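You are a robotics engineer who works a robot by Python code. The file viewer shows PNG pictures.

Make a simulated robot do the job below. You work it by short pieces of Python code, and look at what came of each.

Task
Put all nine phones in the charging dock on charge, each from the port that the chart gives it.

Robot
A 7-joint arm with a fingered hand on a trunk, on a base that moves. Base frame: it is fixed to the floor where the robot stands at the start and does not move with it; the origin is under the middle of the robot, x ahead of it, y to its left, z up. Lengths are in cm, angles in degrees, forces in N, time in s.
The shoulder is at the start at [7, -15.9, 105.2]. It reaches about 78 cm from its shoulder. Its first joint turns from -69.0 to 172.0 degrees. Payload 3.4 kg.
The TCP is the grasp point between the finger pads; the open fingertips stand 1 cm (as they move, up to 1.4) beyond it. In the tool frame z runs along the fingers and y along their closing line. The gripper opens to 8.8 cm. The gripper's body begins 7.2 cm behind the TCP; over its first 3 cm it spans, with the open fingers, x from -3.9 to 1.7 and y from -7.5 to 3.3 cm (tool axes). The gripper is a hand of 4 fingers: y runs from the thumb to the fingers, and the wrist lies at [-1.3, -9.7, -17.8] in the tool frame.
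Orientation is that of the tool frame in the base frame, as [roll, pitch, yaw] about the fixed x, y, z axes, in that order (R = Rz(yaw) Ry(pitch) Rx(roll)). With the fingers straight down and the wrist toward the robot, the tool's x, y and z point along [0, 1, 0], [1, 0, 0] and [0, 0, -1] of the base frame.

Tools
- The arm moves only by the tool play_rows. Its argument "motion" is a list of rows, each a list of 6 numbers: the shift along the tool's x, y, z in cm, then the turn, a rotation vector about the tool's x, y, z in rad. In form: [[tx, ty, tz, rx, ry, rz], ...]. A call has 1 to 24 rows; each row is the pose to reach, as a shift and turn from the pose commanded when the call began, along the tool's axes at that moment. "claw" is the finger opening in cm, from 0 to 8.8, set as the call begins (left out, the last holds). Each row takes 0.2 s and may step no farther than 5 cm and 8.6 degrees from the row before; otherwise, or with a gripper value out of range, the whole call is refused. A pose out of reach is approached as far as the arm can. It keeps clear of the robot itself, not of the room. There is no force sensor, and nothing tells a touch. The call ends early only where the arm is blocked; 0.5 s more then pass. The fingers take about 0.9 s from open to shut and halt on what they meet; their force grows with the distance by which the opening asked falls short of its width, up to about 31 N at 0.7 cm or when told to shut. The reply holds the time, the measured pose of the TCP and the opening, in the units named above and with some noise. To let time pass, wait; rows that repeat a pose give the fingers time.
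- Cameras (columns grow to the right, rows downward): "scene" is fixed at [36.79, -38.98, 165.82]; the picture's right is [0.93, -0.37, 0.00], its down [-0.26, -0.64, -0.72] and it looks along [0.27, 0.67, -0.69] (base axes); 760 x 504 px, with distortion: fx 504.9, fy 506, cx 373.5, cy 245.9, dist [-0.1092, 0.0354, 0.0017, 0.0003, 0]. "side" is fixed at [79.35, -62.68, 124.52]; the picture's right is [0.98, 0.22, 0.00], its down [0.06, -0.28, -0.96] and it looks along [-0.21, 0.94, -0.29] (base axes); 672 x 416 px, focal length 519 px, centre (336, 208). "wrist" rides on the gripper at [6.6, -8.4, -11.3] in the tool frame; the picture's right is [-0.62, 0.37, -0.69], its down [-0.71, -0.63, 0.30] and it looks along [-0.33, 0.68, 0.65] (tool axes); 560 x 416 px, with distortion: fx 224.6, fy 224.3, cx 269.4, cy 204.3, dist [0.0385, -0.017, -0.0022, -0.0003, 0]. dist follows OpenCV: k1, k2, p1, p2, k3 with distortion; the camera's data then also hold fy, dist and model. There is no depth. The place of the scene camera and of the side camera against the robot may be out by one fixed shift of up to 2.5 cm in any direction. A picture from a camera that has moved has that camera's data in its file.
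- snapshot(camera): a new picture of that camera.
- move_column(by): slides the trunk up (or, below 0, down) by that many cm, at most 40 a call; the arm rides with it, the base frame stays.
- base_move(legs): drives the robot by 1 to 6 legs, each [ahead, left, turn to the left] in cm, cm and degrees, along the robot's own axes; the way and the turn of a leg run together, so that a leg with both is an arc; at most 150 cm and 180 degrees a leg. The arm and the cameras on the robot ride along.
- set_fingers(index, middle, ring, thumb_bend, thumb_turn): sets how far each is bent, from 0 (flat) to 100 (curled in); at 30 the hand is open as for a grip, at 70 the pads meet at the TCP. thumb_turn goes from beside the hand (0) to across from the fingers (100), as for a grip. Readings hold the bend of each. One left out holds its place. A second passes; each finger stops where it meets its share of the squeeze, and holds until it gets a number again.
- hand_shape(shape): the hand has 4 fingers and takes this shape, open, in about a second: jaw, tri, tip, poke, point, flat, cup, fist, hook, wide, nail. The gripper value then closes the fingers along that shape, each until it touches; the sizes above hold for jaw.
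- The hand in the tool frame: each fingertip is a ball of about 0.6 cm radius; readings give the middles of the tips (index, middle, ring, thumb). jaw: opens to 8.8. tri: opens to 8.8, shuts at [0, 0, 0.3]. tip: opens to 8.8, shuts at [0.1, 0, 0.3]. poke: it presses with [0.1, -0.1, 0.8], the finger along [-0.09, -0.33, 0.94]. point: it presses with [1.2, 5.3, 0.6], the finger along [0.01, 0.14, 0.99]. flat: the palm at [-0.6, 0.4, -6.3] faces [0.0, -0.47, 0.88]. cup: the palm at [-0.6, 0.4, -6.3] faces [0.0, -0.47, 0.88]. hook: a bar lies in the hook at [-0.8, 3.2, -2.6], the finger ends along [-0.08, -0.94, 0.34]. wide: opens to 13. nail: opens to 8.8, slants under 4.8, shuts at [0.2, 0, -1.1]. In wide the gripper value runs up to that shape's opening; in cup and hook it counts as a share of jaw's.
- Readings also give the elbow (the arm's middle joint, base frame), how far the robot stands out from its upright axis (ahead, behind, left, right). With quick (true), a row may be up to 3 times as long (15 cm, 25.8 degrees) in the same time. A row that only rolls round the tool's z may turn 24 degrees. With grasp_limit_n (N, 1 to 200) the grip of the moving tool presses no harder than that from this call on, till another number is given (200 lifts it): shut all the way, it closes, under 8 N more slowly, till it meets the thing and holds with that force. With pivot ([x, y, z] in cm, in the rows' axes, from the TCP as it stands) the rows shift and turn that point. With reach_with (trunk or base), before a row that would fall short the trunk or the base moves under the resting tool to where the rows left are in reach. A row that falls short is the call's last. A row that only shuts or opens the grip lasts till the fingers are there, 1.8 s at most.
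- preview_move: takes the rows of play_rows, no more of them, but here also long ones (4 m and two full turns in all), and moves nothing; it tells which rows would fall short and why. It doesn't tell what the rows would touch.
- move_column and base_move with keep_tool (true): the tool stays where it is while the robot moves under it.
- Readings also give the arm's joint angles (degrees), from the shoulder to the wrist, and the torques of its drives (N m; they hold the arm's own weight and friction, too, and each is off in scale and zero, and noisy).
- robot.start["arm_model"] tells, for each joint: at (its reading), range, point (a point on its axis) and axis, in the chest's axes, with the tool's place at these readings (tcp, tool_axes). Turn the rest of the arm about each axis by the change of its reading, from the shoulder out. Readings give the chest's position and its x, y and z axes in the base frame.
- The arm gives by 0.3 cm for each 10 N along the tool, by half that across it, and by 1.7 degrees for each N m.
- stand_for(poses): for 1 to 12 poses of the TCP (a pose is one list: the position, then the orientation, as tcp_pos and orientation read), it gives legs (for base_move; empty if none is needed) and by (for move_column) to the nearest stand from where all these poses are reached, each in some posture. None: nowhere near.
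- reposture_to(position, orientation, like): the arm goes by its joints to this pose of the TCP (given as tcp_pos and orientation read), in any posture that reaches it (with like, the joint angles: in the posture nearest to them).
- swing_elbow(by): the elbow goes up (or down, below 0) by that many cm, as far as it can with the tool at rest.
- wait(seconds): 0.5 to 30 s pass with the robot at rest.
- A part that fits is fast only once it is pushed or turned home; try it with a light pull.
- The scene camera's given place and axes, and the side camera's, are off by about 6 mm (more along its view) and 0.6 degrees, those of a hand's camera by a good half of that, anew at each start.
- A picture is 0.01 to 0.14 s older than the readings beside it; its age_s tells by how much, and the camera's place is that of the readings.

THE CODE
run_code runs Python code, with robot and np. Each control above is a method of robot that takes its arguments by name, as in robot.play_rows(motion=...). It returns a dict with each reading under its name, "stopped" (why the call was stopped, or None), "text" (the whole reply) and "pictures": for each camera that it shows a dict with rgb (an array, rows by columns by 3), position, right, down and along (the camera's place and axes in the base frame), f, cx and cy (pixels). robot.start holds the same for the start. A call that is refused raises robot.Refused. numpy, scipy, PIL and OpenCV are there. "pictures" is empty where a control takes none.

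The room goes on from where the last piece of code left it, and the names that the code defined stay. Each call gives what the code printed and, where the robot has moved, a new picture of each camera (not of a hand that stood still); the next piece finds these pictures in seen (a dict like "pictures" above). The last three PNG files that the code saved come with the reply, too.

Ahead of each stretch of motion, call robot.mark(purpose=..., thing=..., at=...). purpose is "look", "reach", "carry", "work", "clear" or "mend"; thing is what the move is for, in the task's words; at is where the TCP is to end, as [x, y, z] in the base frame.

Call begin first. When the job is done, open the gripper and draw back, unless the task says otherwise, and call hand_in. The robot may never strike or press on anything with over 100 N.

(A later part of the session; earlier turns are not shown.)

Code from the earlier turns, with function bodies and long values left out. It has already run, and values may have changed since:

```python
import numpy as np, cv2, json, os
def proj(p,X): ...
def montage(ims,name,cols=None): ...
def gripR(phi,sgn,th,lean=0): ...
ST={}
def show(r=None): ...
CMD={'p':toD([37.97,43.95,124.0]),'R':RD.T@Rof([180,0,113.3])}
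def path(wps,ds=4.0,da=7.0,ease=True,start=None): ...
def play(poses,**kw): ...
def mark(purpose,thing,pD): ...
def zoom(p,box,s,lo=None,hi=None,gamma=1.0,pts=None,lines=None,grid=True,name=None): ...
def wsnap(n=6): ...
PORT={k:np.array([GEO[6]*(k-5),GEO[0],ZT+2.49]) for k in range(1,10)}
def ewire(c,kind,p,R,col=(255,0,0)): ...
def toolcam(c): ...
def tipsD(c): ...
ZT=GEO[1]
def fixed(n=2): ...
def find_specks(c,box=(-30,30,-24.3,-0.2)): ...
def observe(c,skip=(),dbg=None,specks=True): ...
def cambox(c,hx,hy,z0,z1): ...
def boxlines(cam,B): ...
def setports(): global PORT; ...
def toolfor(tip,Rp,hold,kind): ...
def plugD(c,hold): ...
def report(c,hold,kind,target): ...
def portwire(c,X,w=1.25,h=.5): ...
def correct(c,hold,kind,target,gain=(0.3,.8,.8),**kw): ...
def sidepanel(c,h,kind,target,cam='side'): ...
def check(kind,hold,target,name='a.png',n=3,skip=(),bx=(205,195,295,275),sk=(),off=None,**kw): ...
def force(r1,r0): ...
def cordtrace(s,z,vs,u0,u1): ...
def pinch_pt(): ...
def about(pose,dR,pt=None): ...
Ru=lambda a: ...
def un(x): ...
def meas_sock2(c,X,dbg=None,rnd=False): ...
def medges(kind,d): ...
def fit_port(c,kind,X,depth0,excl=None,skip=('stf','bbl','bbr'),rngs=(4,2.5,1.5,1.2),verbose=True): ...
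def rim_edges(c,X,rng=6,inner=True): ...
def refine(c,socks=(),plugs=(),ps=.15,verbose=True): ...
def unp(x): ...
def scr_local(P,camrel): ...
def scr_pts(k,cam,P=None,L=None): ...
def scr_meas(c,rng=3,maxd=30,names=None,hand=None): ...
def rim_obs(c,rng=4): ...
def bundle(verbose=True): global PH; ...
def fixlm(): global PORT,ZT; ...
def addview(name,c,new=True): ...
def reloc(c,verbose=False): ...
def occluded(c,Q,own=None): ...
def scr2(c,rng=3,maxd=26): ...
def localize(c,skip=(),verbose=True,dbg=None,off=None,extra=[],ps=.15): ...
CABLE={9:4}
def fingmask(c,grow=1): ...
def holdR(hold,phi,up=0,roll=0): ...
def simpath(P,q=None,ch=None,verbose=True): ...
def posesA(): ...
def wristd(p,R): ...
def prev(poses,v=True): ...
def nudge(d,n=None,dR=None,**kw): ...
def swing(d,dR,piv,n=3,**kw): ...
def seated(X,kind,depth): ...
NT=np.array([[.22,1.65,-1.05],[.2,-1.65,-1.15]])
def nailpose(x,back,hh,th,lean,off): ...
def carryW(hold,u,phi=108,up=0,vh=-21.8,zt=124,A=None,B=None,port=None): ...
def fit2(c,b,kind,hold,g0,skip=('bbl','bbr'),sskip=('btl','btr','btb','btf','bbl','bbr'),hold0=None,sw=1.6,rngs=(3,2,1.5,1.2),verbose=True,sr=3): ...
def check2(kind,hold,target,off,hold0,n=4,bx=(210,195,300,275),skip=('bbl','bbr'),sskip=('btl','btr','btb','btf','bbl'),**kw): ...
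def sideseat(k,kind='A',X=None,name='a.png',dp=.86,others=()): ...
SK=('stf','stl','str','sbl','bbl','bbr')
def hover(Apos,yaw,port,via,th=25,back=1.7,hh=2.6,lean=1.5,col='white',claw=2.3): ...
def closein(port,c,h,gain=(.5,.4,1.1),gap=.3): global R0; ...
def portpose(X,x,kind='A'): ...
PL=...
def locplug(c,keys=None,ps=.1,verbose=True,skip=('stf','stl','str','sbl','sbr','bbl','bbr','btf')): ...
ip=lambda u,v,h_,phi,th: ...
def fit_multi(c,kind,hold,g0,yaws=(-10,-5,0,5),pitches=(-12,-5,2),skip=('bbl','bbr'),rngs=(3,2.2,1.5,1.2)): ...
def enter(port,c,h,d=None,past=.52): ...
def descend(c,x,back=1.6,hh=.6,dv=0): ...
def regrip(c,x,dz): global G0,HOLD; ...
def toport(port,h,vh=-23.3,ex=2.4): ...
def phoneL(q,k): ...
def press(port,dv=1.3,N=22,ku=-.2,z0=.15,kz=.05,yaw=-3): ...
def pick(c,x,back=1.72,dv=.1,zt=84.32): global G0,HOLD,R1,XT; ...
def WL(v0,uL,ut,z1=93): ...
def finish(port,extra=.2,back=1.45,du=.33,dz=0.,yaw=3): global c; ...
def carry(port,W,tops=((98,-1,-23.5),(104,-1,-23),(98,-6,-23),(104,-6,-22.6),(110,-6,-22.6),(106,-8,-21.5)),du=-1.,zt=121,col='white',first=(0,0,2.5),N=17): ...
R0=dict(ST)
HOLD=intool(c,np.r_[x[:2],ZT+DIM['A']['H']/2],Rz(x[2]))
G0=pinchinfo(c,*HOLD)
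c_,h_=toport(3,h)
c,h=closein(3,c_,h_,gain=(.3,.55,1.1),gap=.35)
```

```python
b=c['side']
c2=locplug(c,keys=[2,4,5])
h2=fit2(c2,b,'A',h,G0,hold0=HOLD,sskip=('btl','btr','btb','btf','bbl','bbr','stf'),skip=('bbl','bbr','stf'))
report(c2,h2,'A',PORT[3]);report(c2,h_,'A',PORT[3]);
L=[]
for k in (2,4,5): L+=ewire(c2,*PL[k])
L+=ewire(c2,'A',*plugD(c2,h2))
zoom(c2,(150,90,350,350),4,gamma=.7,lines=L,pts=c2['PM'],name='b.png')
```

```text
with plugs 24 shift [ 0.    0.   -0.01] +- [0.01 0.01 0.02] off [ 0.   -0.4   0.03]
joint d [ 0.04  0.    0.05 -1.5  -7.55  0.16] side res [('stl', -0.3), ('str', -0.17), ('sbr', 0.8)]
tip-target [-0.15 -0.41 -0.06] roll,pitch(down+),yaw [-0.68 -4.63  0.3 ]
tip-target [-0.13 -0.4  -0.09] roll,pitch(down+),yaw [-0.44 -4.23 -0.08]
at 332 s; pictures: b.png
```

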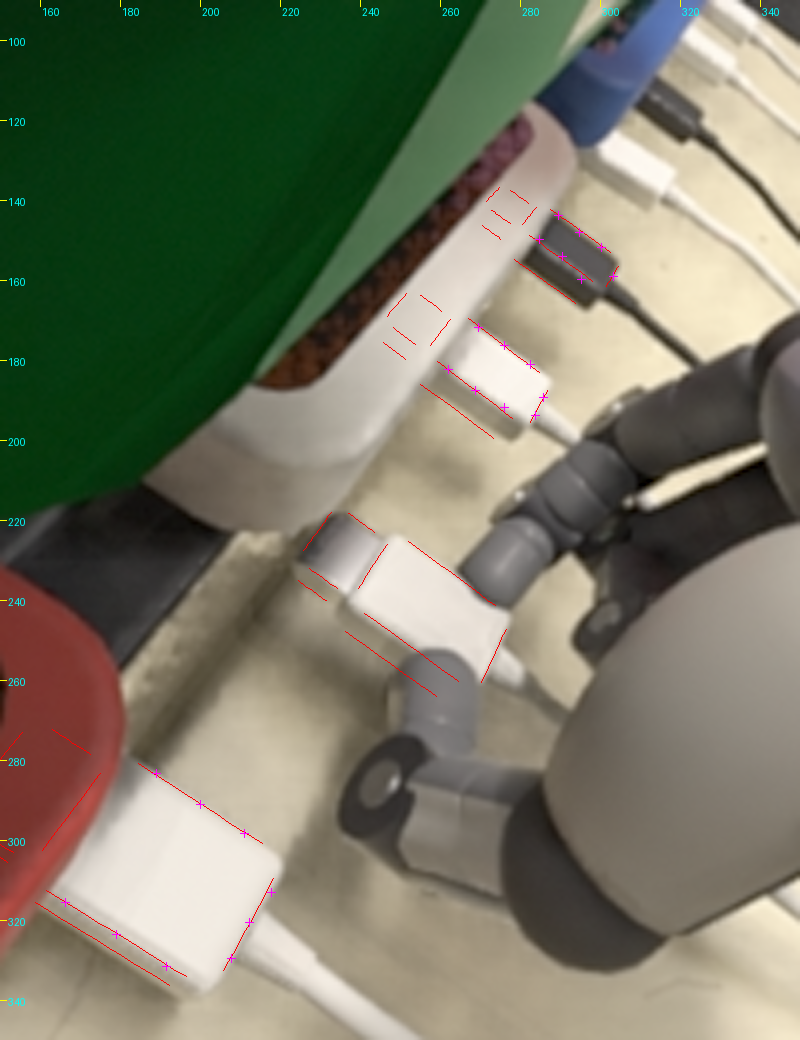

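```python
c,h=c2,h2;c['side']=b
c1=enter(3,c,h,d=[.14,0,.05])
```

```text
tip-target [-0.13 -0.41 -0.06] roll,pitch(down+),yaw [-0.68 -4.63  0.3 ]
level [-0.07  0.    0.14]
t 333.2 tcpD [-9.81 -1.31 86.63] ori [179.3, -20.9, 21.9] open 0.89 stopped None 
 q [101.8, 4.0, 35.1, 69.5, 87.4, 71.3, -15.2] tau [16.93, -0.63, 3.42, -4.66, -0.91, -0.39, -0.14] 
 tips [[0.26, 1.0, -1.02], [-0.7, -0.25, -5.06], [-2.17, -0.31, -5.48], [0.23, -1.45, -1.17]] bend [74.0, 100.0, 100.0, 50.0, 100.0] elbow [ -4.87 -26.46 121.18] chest [7.45, 18.75, 117.57]
F [-2.31  3.69  1.41] adv [0.05 0.91 0.03] gap was 0.41106227623164626
at 334 s; pictures: scene, wrist, side, a.png
```

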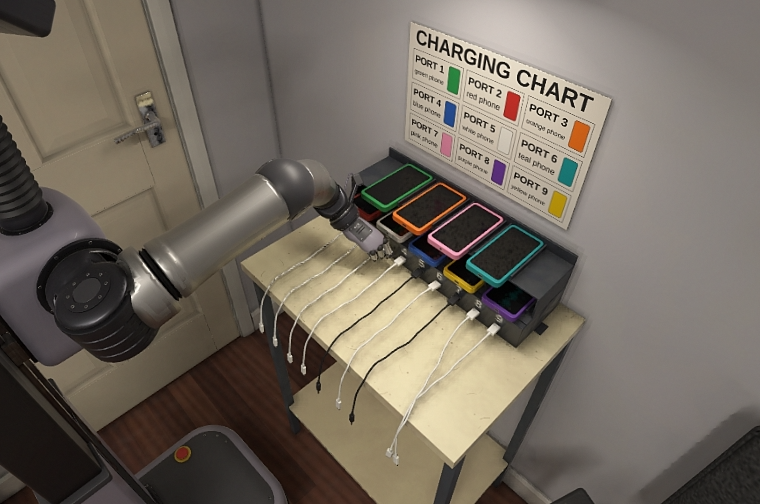

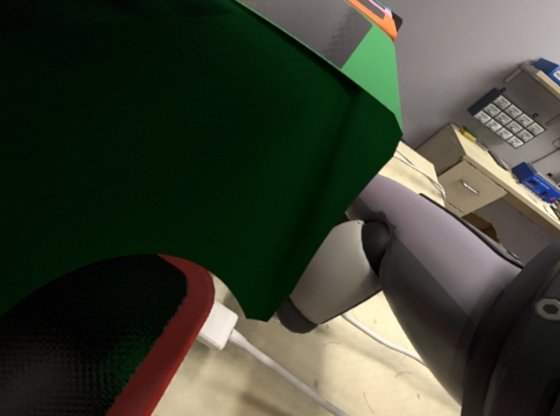

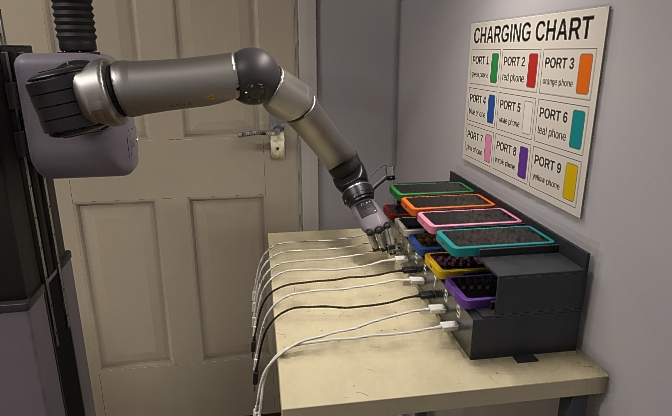

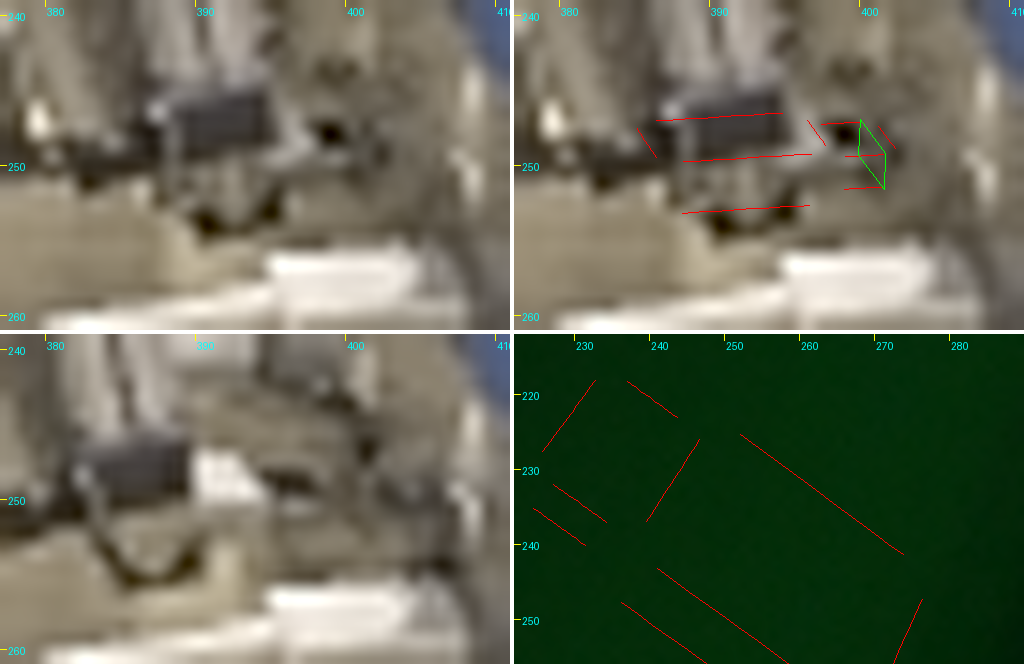

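```python
b=press(3,dv=1.55,ku=-.24,z0=.07,kz=0.,yaw=-4.5)
```

```text
t 335.6 tcpD [-9.95 -0.31 86.82] ori [-179.9, -21.3, 16.7] open 0.86 stopped None 
 q [98.5, 2.0, 36.5, 60.8, 90.7, 74.0, -17.2] tau [20.11, -1.86, 4.08, -7.08, -2.02, -2.17, -0.02] 
 tips [[0.26, 1.01, -0.9], [-0.7, -0.25, -5.06], [-2.17, -0.31, -5.48], [-0.1, -1.31, -1.16]] bend [73.0, 100.0, 100.0, 50.0, 100.0] elbow [ -6.07 -26.42 119.4 ] chest [7.25, 18.31, 117.61]
F [-5.71 14.07  0.71] adv [-0.08  1.9   0.22]
at 336 s; pictures: scene, wrist, side, a.png
```

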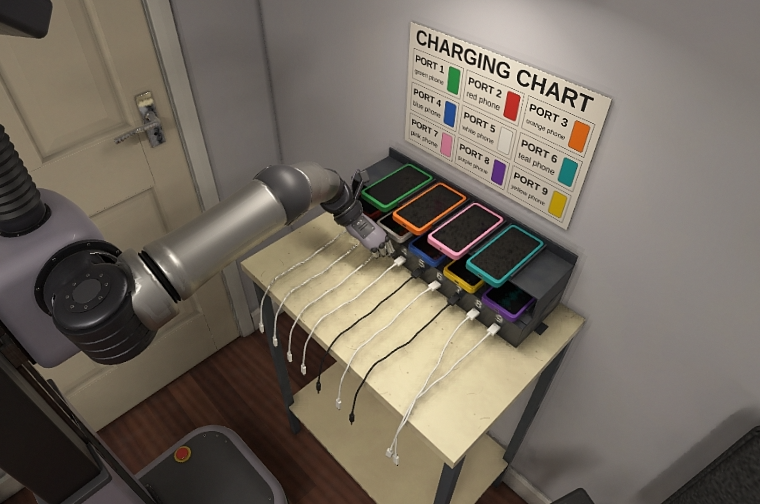

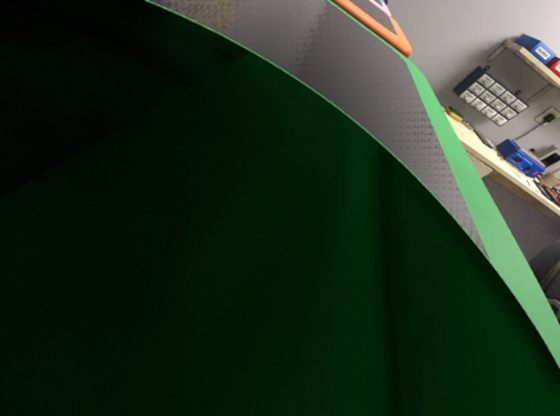

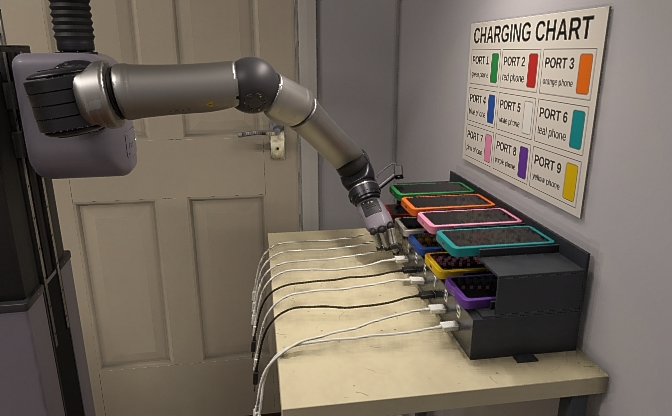

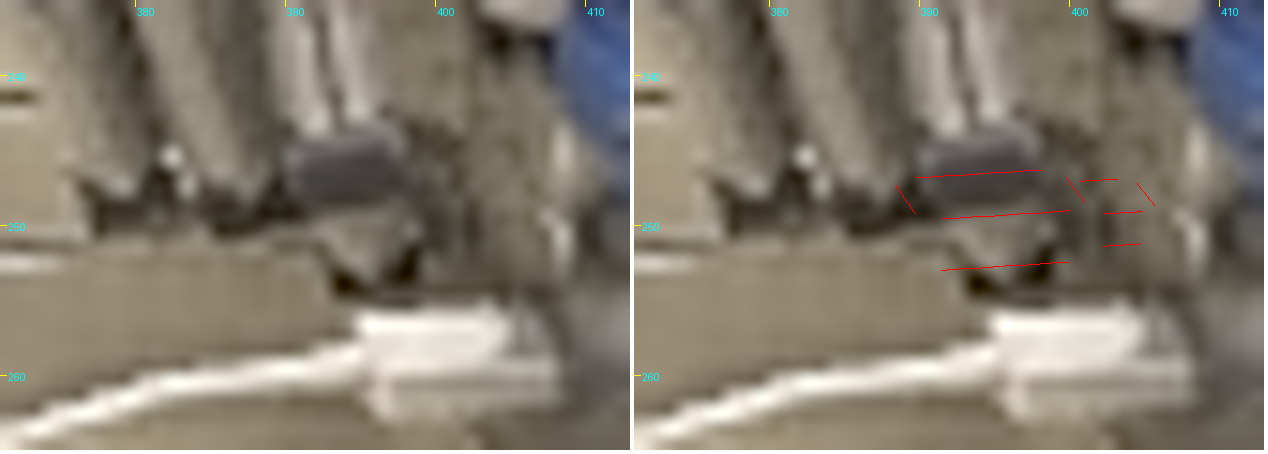

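```python
pA=ST['p'].copy();a0,b0=fixed(8)
nudge([-.04,.35,0]);print('F',force(ST,R0),'adv',ST['p']-pA,ST['fingertips'])
a,b=fixed(8);X=PORT[3];uv=proj(a,X)[0];bx=(uv[0]-20,uv[1]-14,uv[0]+14,uv[1]+16);uv=proj(b,X)[0];b2=(uv[0]-22,uv[1]-14,uv[0]+12,uv[1]+16)
montage([zoom(a0,bx,15,gamma=.7),zoom(a,bx,15,gamma=.7,lines=ewire(a,'A',*seated(X,'A',.86))),zoom(b0,b2,15,gamma=.6),zoom(b,b2,15,gamma=.6)],'a.png',2)
```

```text
F [-5.83 16.3   0.88] adv [-0.02  0.42 -0.07] [[0.21, 1.11, -0.92], [-0.7, -0.25, -5.06], [-2.17, -0.31, -5.48], [-0.31, -1.13, -1.3]]
at 336 s; pictures: scene, wrist, side, a.png
```

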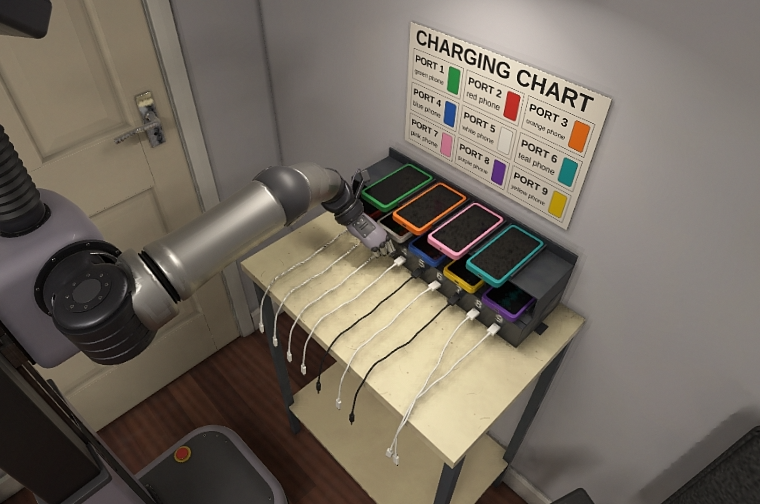

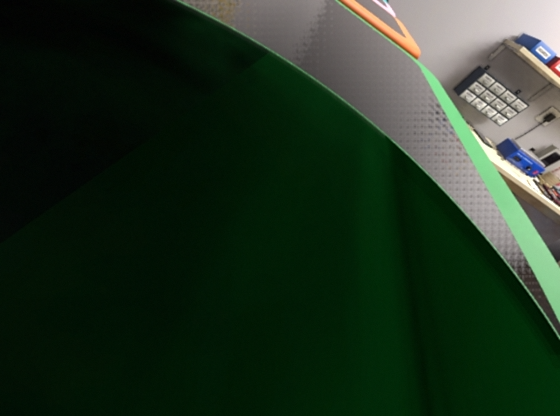

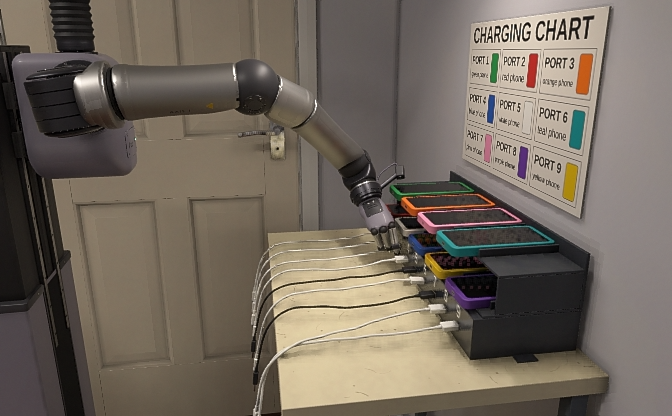

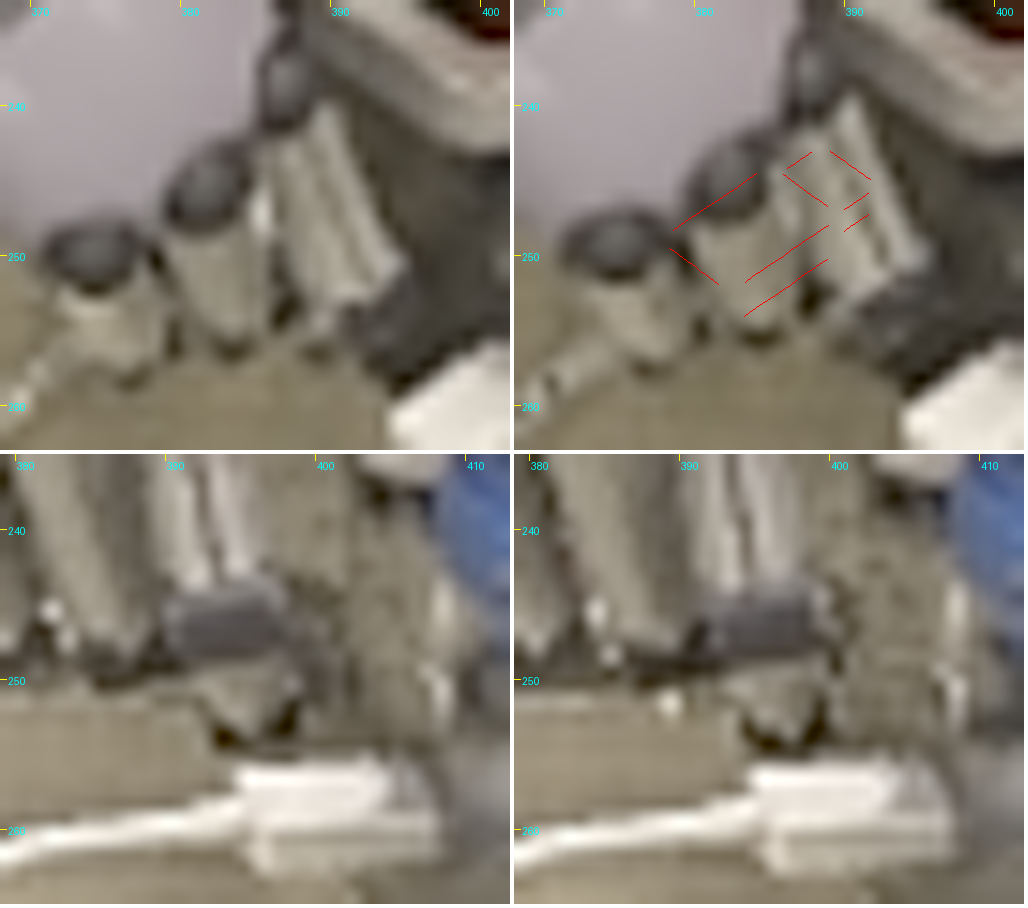

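```python
finish(3,extra=0,back=1.45,du=.3,dz=0,yaw=4.5);CABLE[3]=3
```

```text
pull F [-1.82 -4.71  0.38] adv [ 0.05 -0.47 -0.05] [[0.21, 1.11, -0.92], [-0.7, -0.25, -5.06], [-2.17, -0.31, -5.48], [0.07, -1.21, -1.25]]
t 340.4 tcpD [-9.77 -3.95 88.48] ori [-179.6, -21.1, 21.3] open 1.98 stopped None 
 q [108.0, 7.1, 35.5, 81.6, 86.8, 71.9, -9.3] tau [14.44, 0.0, 2.83, -3.17, -0.24, 0.41, -0.2] 
 tips [[0.19, 1.6, -0.95], [-0.8, -0.36, -3.96], [-2.11, -0.67, -4.74], [0.2, -1.64, -1.05]] bend [71.0, 93.0, 95.0, 50.0, 100.0] elbow [ -3.44 -26.8  124.25] chest [7.47, 18.64, 117.63]
loc +- [0.01 0.01 0.01] pts 2/2 edges 36/36 | tcp [-9.89 -4.12 88.4 ] off [-0.03 -0.28 -0.09] [0.   0.27 0.  ]
depth,du,dz,roll,pitch,yaw [ 0.55 -0.08 -0.01 -0.23 19.01 -4.11] +- [0.04 0.02 0.03 1.55 1.73 0.65] rms 0.47 10
depth,du,dz,roll,pitch,yaw [ 0.91 -0.02 -0.    0.36 -4.02  0.2 ] +- [0.02 0.03 0.03 1.06 3.07 1.68] rms 0.12 10
depth,du,dz,roll,pitch,yaw [ 0.86 -0.02 -0.01  0.13 -1.2   0.37] +- [0.02 0.03 0.03 1.02 2.28 1.95] rms 0.13 10
at 340 s; pictures: scene, wrist, side, b.png, a.png
```

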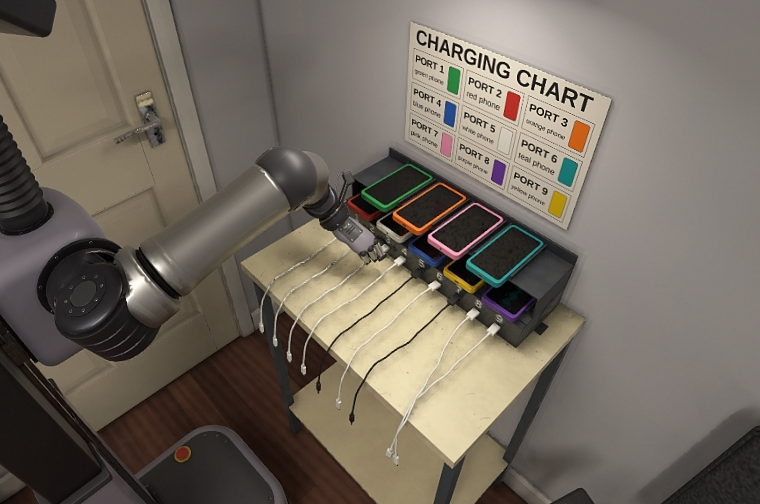

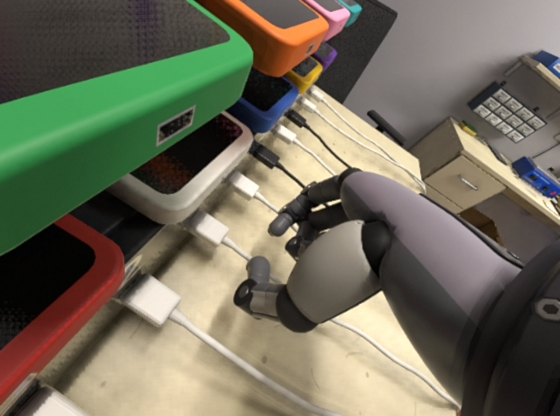

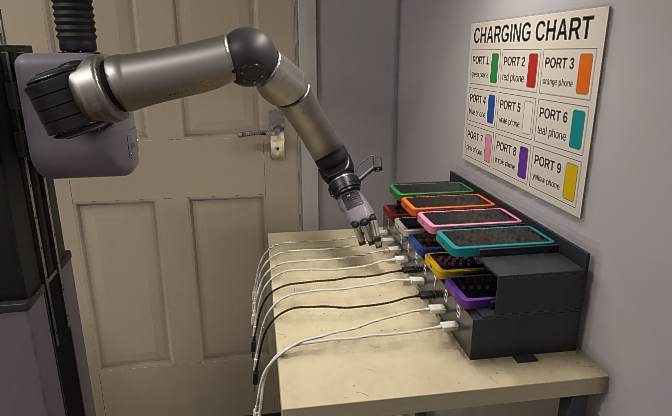

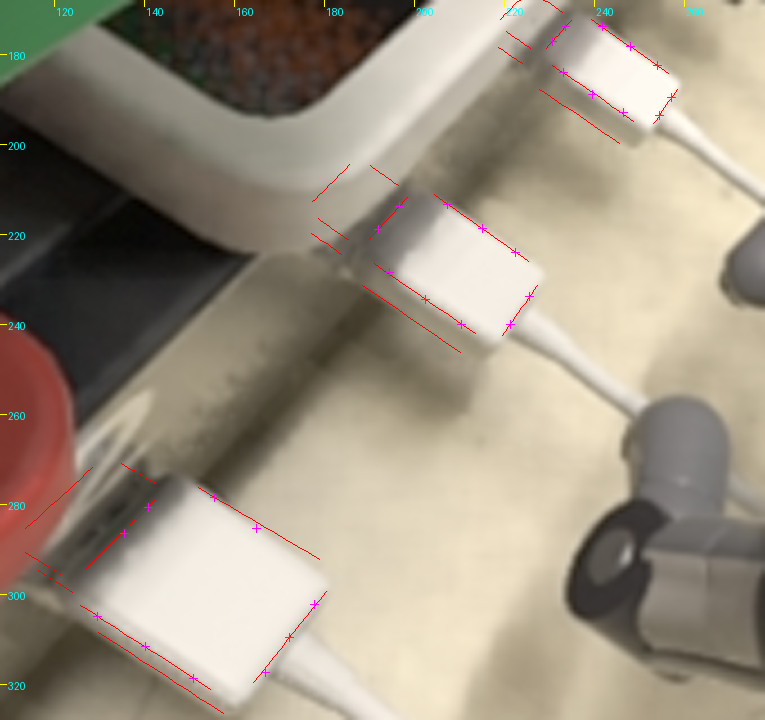

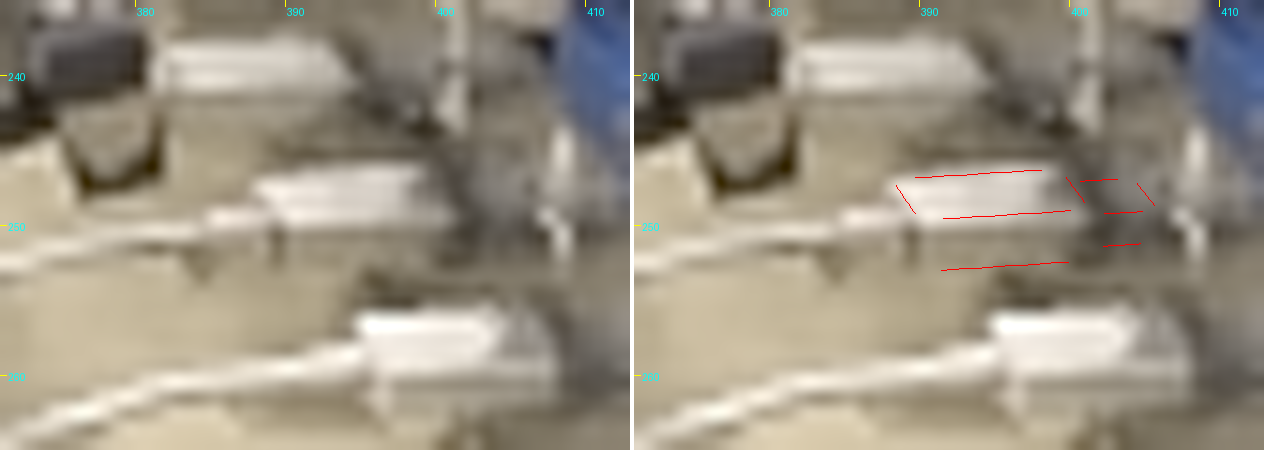

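```python
a,b=fixed(16);T=[]
for k in range(1,10):
    uv=proj(b,PORT[k])[0];bx=(uv[0]-24,uv[1]-9,uv[0]+6,uv[1]+11)
    T.append(zoom(b,bx,13,gamma=.7,lines=ewire(b,'A',*seated(PORT[k],'A',.86)),grid=False))
montage(T,'a.png',3)
```

```text
at 340 s; pictures: a.png
```

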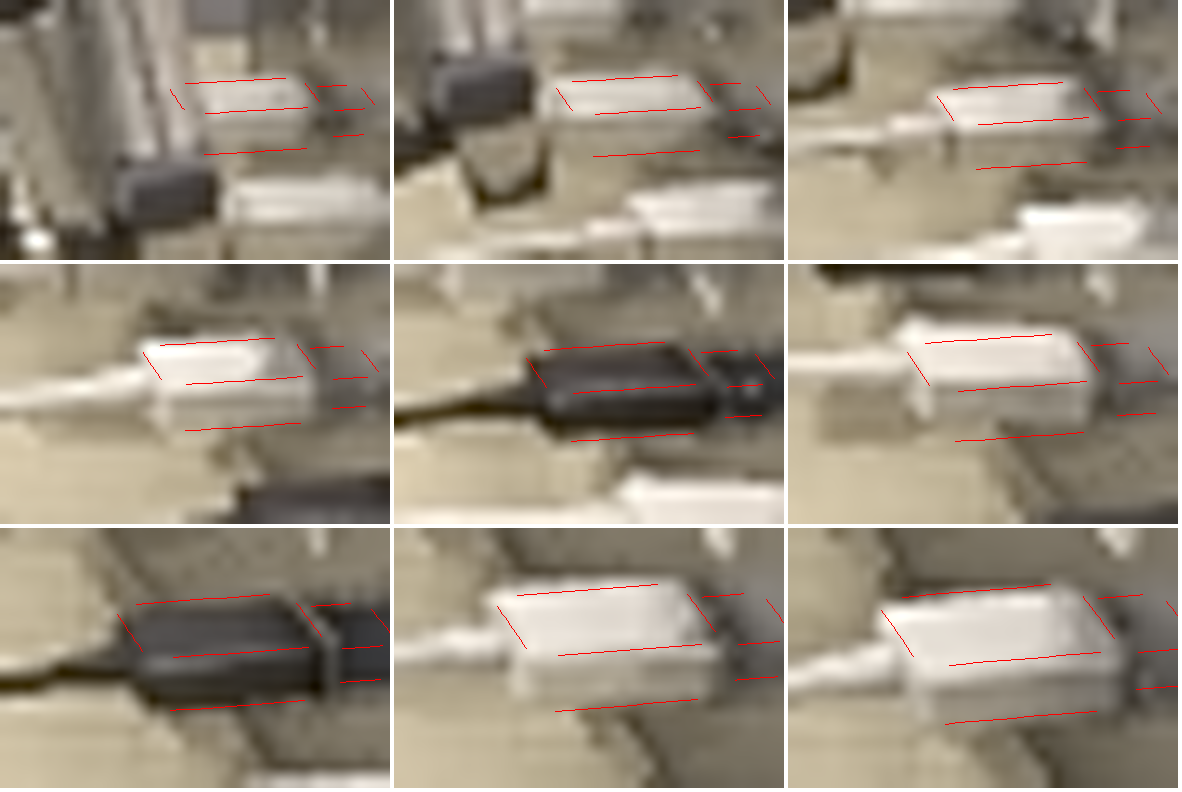

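```python
print(NT)
R6=gripR(90,1,27,1.5);pc=np.array([5.0,.5-1.9,87.5]);g6=pc-R6@(NT.mean(0)+[0,-.08,0]);print(g6,g6+R6@[6.6,-8.4,-11.3])
hov=(g6+[0.05,-.7,2.0],R6)
P=path([((-7,-5,91),R6),((2,-4.5,91.2),R6),hov],ds=3.5);r=prev(P)
mark('mend','USB-A plug in port 6',g6)
play(P,claw=2.2);show()
c=localize(wsnap(6),off=np.array([-.05,-.2,0]));L=[];pts=[]
for k in(5,6,7):
    x_,p_=fit_port(c,'A',PORT[k],.8,fingmask(c),skip=SK);L+=ewire(c,'A',*p_);pts+=[m[2] for m in c['M']]
    if k==6: P6=p_
print(tipsD(c)+[0,0,ZT],P6)
uv=proj(c,PORT[6])[0];zoom(c,(uv[0]-85,uv[1]-50,uv[0]+85,uv[1]+110),4.5,gamma=.7,lines=L,pts=pts,name='b.png')
```

```text
[[ 0.22  1.65 -1.05]
 [ 0.2  -1.65 -1.15]]
[ 5.11 -1.09 86.43] [-3.63 -0.34 99.27]
every row is in reach
t 342.2 tcpD [ 5.15 -2.13 88.73] ori [178.5, -26.7, 22.2] open 2.15 stopped None 
 q [112.9, 22.6, 22.9, 87.9, 72.4, 59.8, -7.7] tau [13.95, -0.78, 2.1, -3.35, -0.4, 0.24, -0.22] 
 tips [[0.17, 1.67, -0.97], [-0.8, -0.36, -3.96], [-2.11, -0.67, -4.74], [0.18, -1.69, -1.2]] bend [71.0, 93.0, 95.0, 50.0, 100.0] elbow [  4.44 -28.61 125.57] chest [7.49, 18.59, 117.63]
loc +- [0.02 0.01 0.01] pts 0/0 edges 35/35 | tcp [ 5.14 -2.26 88.52] off [-0.01 -0.47  0.1 ] [-0.32  0.01 -0.01]
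depth,du,dz,roll,pitch,yaw [ 0.85 -0.06  0.01 10.49 -0.44 -0.07] +- [0.02 0.02 0.03 1.12 3.19 0.84] rms 0.20 11
depth,du,dz,roll,pitch,yaw [ 0.81 -0.02  0.01 -3.16  0.16 -0.9 ] +- [0.02 0.03 0.03 1.43 3.38 2.06] rms 0.45 10
depth,du,dz,roll,pitch,yaw [ 0.84 -0.03 -0.01  1.26 -1.68 -0.12] +- [0.02 0.04 0.03 0.94 2.64 2.43] rms 0.19 10
[[ 6.79 -2.54 89.51]
 [ 3.42 -2.63 89.63]] (array([ 4.99,  0.55, 87.48]), array([[ 0.02, -1.  , -0.06],
       [ 1.  ,  0.02,  0.  ],
       [-0.  , -0.06,  1.  ]]))
at 342 s; pictures: scene, wrist, side, b.png
```

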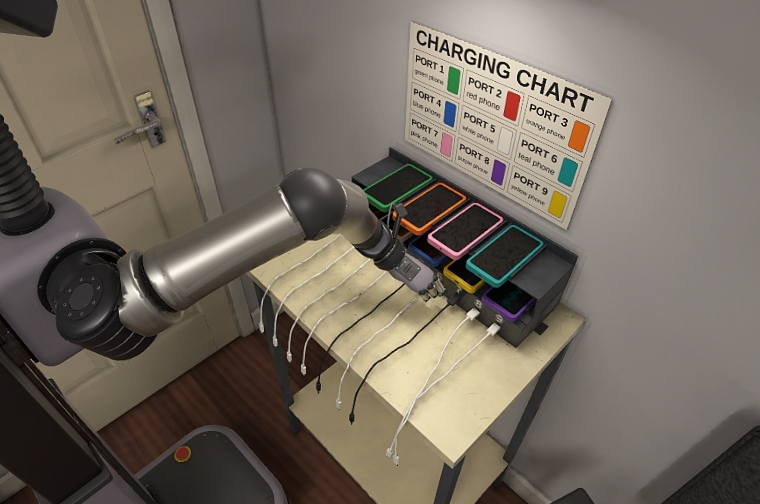

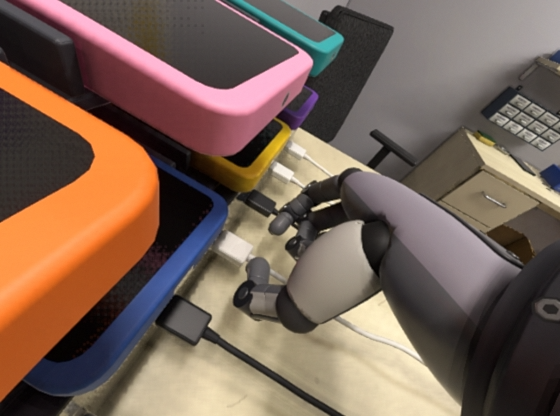

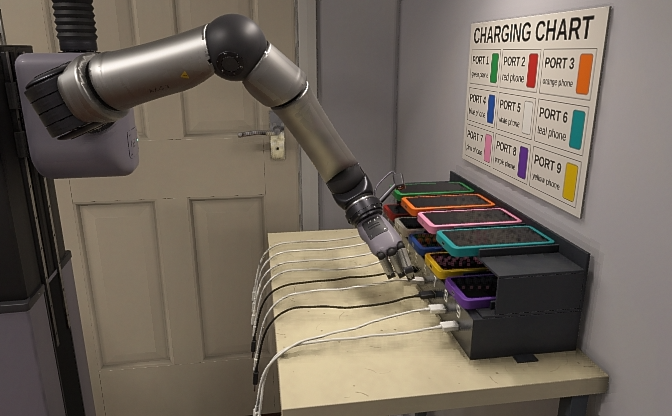

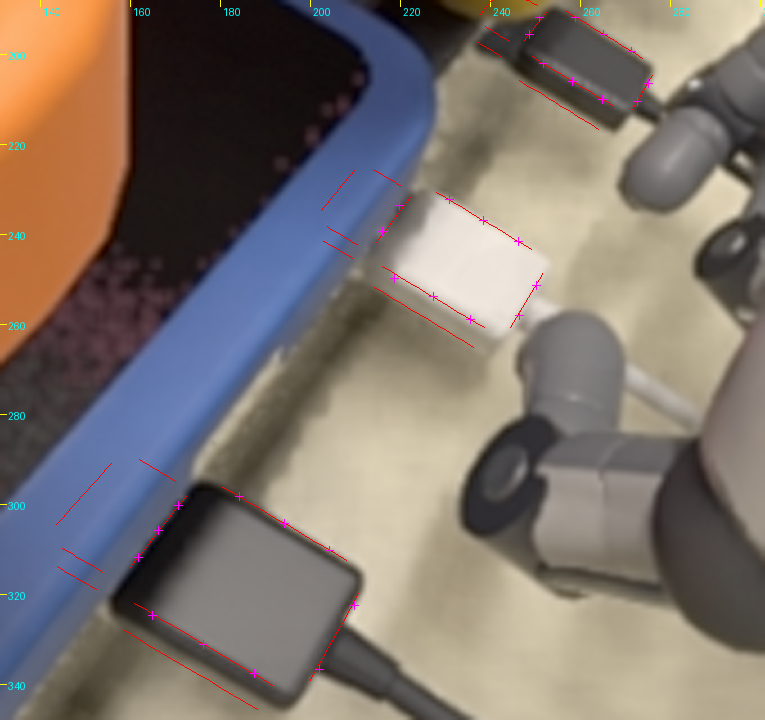

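```python
p0=CMD['p'].copy();R_=CMD['R'].copy()
play([(p0+[-.03,.45,-.6],R_),(p0+[-.07,.95,-1.45],R_),(p0+[-.1,1.2,-2.05],R_)]);R0=dict(ST)
play([(CMD['p'],CMD['R'])],claw=0,grasp_limit_n=12);show();print(force(ST,R0))
c=localize(wsnap(3),off=c['off']);print(tipsD(c)+[0,0,ZT])
b=sideseat(6)
```

```text
t 345.4 tcpD [ 5.12 -0.69 86.43] ori [178.6, -26.7, 22.0] open 1.07 stopped None 
 q [107.7, 20.7, 23.7, 81.2, 73.0, 58.3, -8.8] tau [16.13, -1.18, 2.88, -3.71, -0.58, 0.17, -0.14] 
 tips [[0.31, 1.04, -1.12], [-0.75, -0.3, -4.79], [-2.07, -0.55, -5.38], [0.2, -1.32, -1.23]] bend [74.0, 100.0, 100.0, 50.0, 100.0] elbow [  3.37 -28.01 123.28] chest [7.51, 18.47, 117.79]
[ 0.2  -0.31  2.97]
loc +- [0.01 0.02 0.15] pts 0/0 edges 5/5 | tcp [ 5.08 -0.87 86.4 ] off [ 0.02 -0.28  0.02] [-0.15  0.1  -0.14]
[[ 6.09 -1.1  87.57]
 [ 3.73 -1.25 87.56]]
at 345 s; pictures: scene, wrist, side, a.png
```

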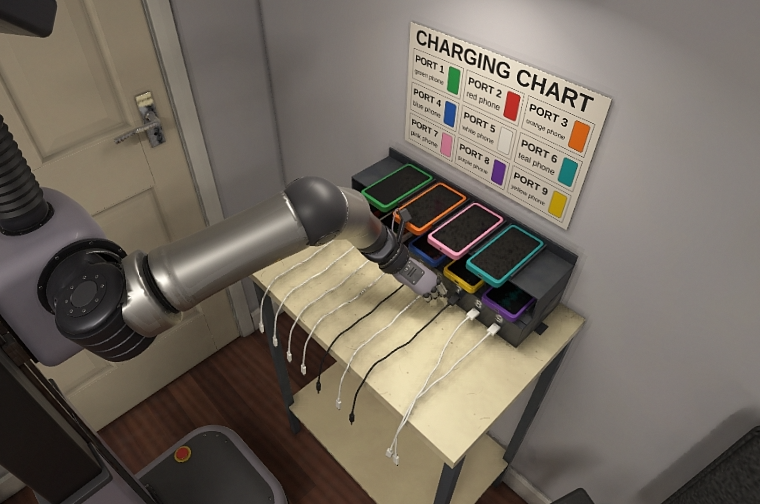

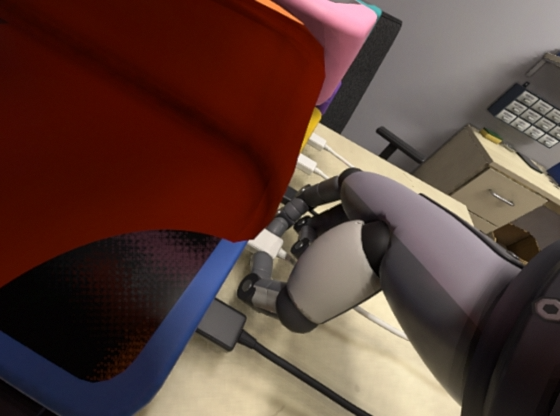

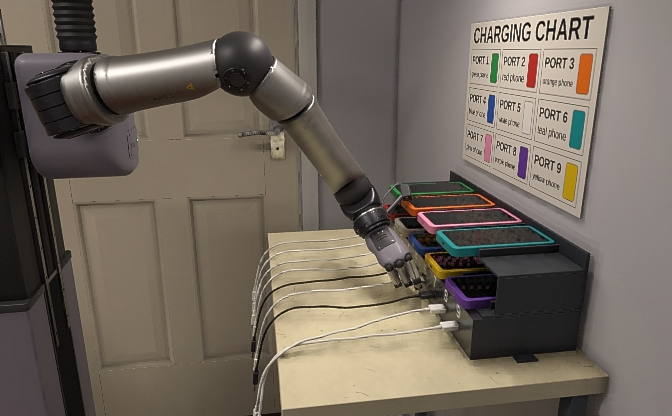

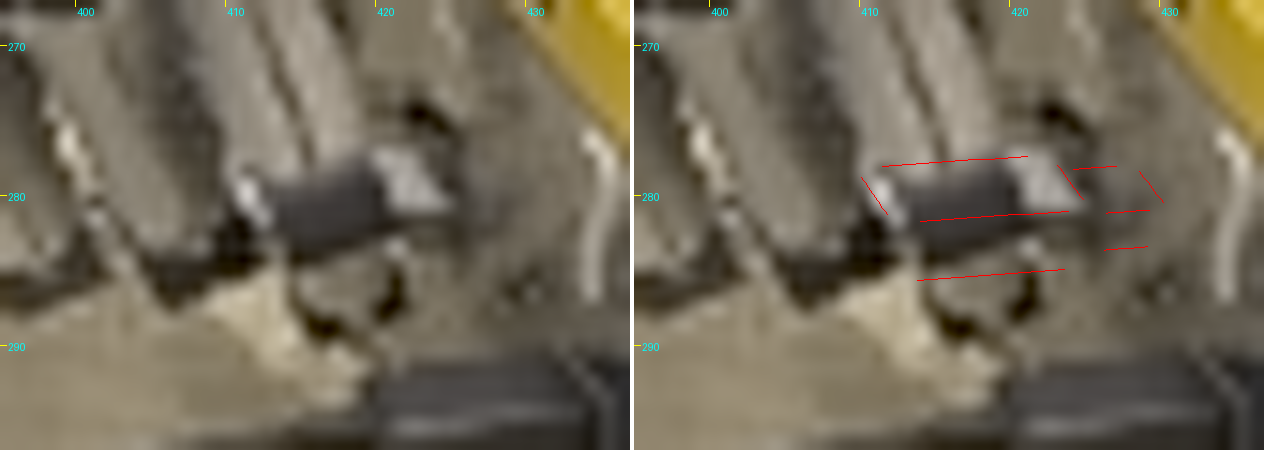

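```python
R0=dict(ST)
b=press(6,dv=1.15,N=22,ku=-.22,z0=0,kz=-.03,yaw=-4)
```

```text
t 347.4 tcpD [ 4.98 -0.31 86.6 ] ori [179.8, -26.7, 17.6] open 0.86 stopped None 
 q [105.7, 19.8, 25.6, 76.5, 77.3, 59.9, -10.5] tau [20.25, -4.08, 5.83, -7.32, -2.03, -1.78, -0.03] 
 tips [[0.13, 0.93, -0.96], [-0.74, -0.22, -4.9], [-2.16, -0.27, -5.55], [-0.1, -1.16, -1.22]] bend [73.0, 100.0, 100.0, 50.0, 100.0] elbow [  3.21 -27.7  122.41] chest [7.25, 18.32, 117.71]
F [-3.61 13.96 -0.89] adv [-0.14  0.38  0.17]
at 347 s; pictures: scene, wrist, side, a.png
```

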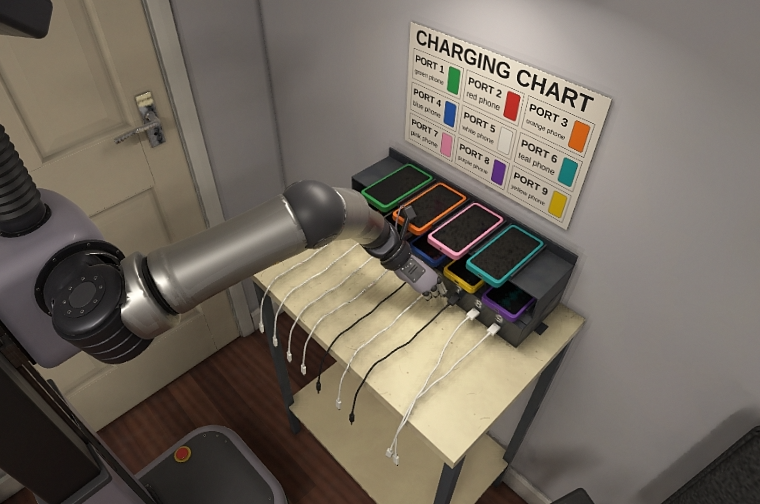

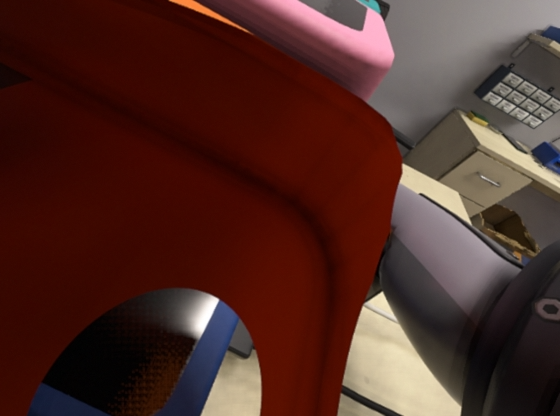

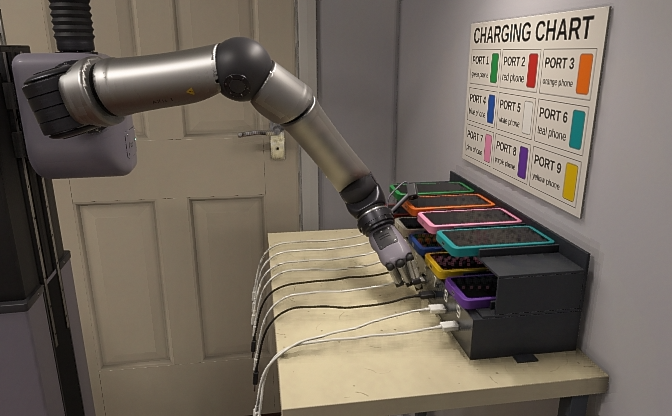

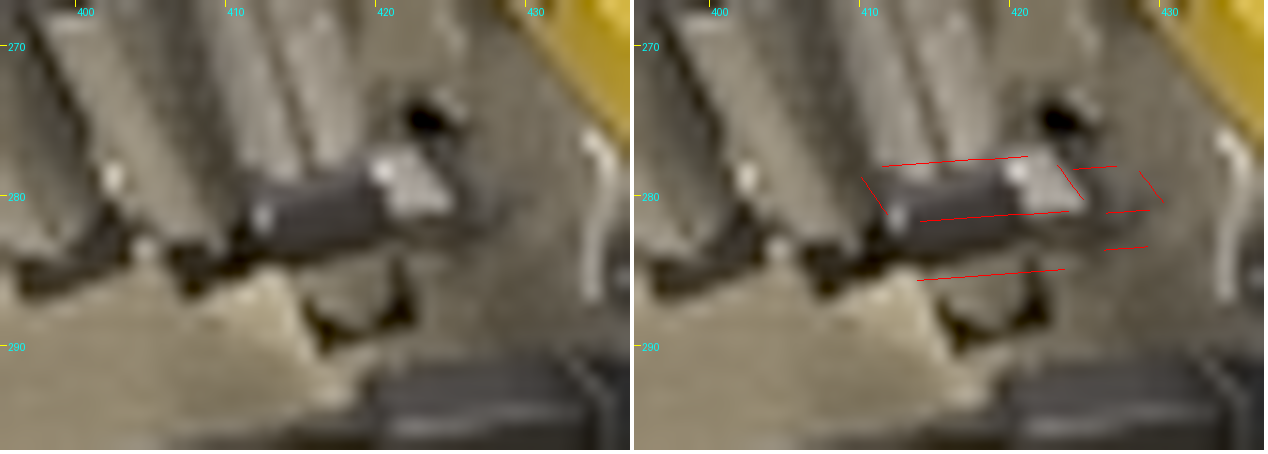

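```python
finish(6,extra=.25,back=1.35,du=.28,dz=0,yaw=4)
```

```text
F [-4.48 15.81 -0.21] adv [ 0.14  0.18 -0.08]
pull F [-2.59 -3.05  0.33] adv [-0.01 -0.13 -0.02] [[0.13, 0.93, -0.96], [-0.74, -0.22, -4.9], [-2.16, -0.27, -5.55], [0.08, -1.19, -1.22]]
t 352.4 tcpD [ 5.12 -3.96 88.46] ori [179.6, -27.1, 22.0] open 2.06 stopped None 
 q [115.1, 24.2, 21.8, 93.8, 69.7, 59.6, -3.3] tau [14.42, -0.82, 2.35, -2.66, -0.23, 0.44, -0.21] 
 tips [[0.25, 1.71, -1.06], [-0.7, -0.22, -4.06], [-2.07, -0.53, -4.68], [0.19, -1.75, -1.2]] bend [71.0, 93.0, 95.0, 50.0, 100.0] elbow [  5.56 -29.33 126.15] chest [7.51, 18.56, 117.59]
loc +- [0.01 0.02 0.01] pts 3/5 edges 39/39 | tcp [ 5.06 -4.11 88.34] off [ 0.02 -0.27  0.1 ] [0.13 0.21 0.32]
depth,du,dz,roll,pitch,yaw [ 0.79 -0.05 -0.   10.21 -2.56  0.43] +- [0.04 0.02 0.03 1.73 5.19 1.25] rms 0.38 9
depth,du,dz,roll,pitch,yaw [ 0.89 -0.02  0.01 -1.14 -2.73  0.07] +- [0.03 0.03 0.03 1.14 2.98 1.73] rms 0.40 10
depth,du,dz,roll,pitch,yaw [ 0.82 -0.05 -0.01  1.3  -0.88 -0.58] +- [0.04 0.05 0.03 1.02 3.01 2.84] rms 0.23 10
at 352 s; pictures: scene, wrist, side, b.png, a.png
```

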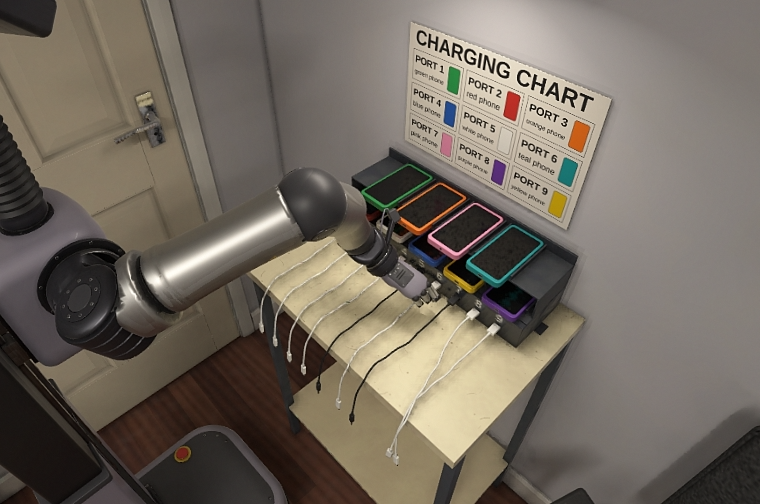

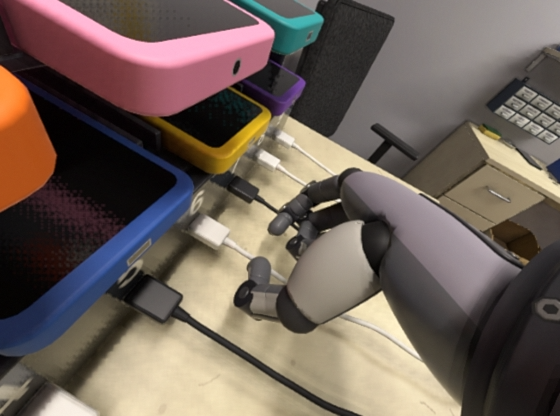

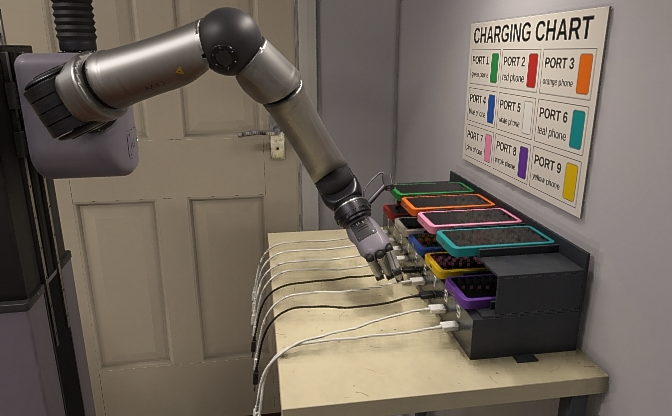

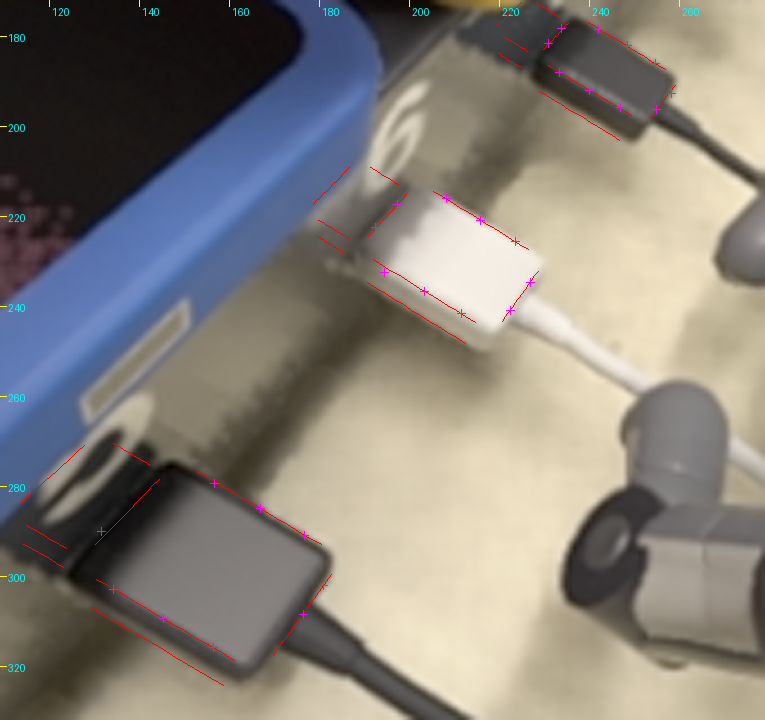

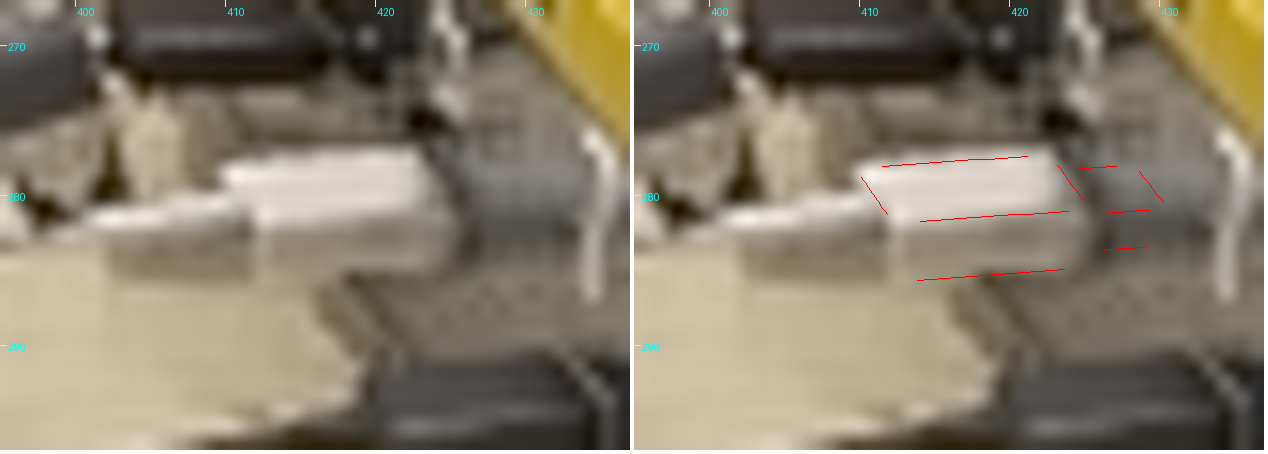

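```python
a,b=fixed(24)
zoom(a,(245,270,425,480),5.5,gamma=.8,name='a.png');zoom(b,(235,230,335,416),6,gamma=.8,name='b.png')
zoom(a,(372,415,412,475),16,gamma=.8,name='c.png')
print(a['position'],b['position'])
```

```text
[ 45.53 -56.81 165.97] [ 82.57 -25.97 124.67]
at 352 s; pictures: a.png, b.png, c.png
```

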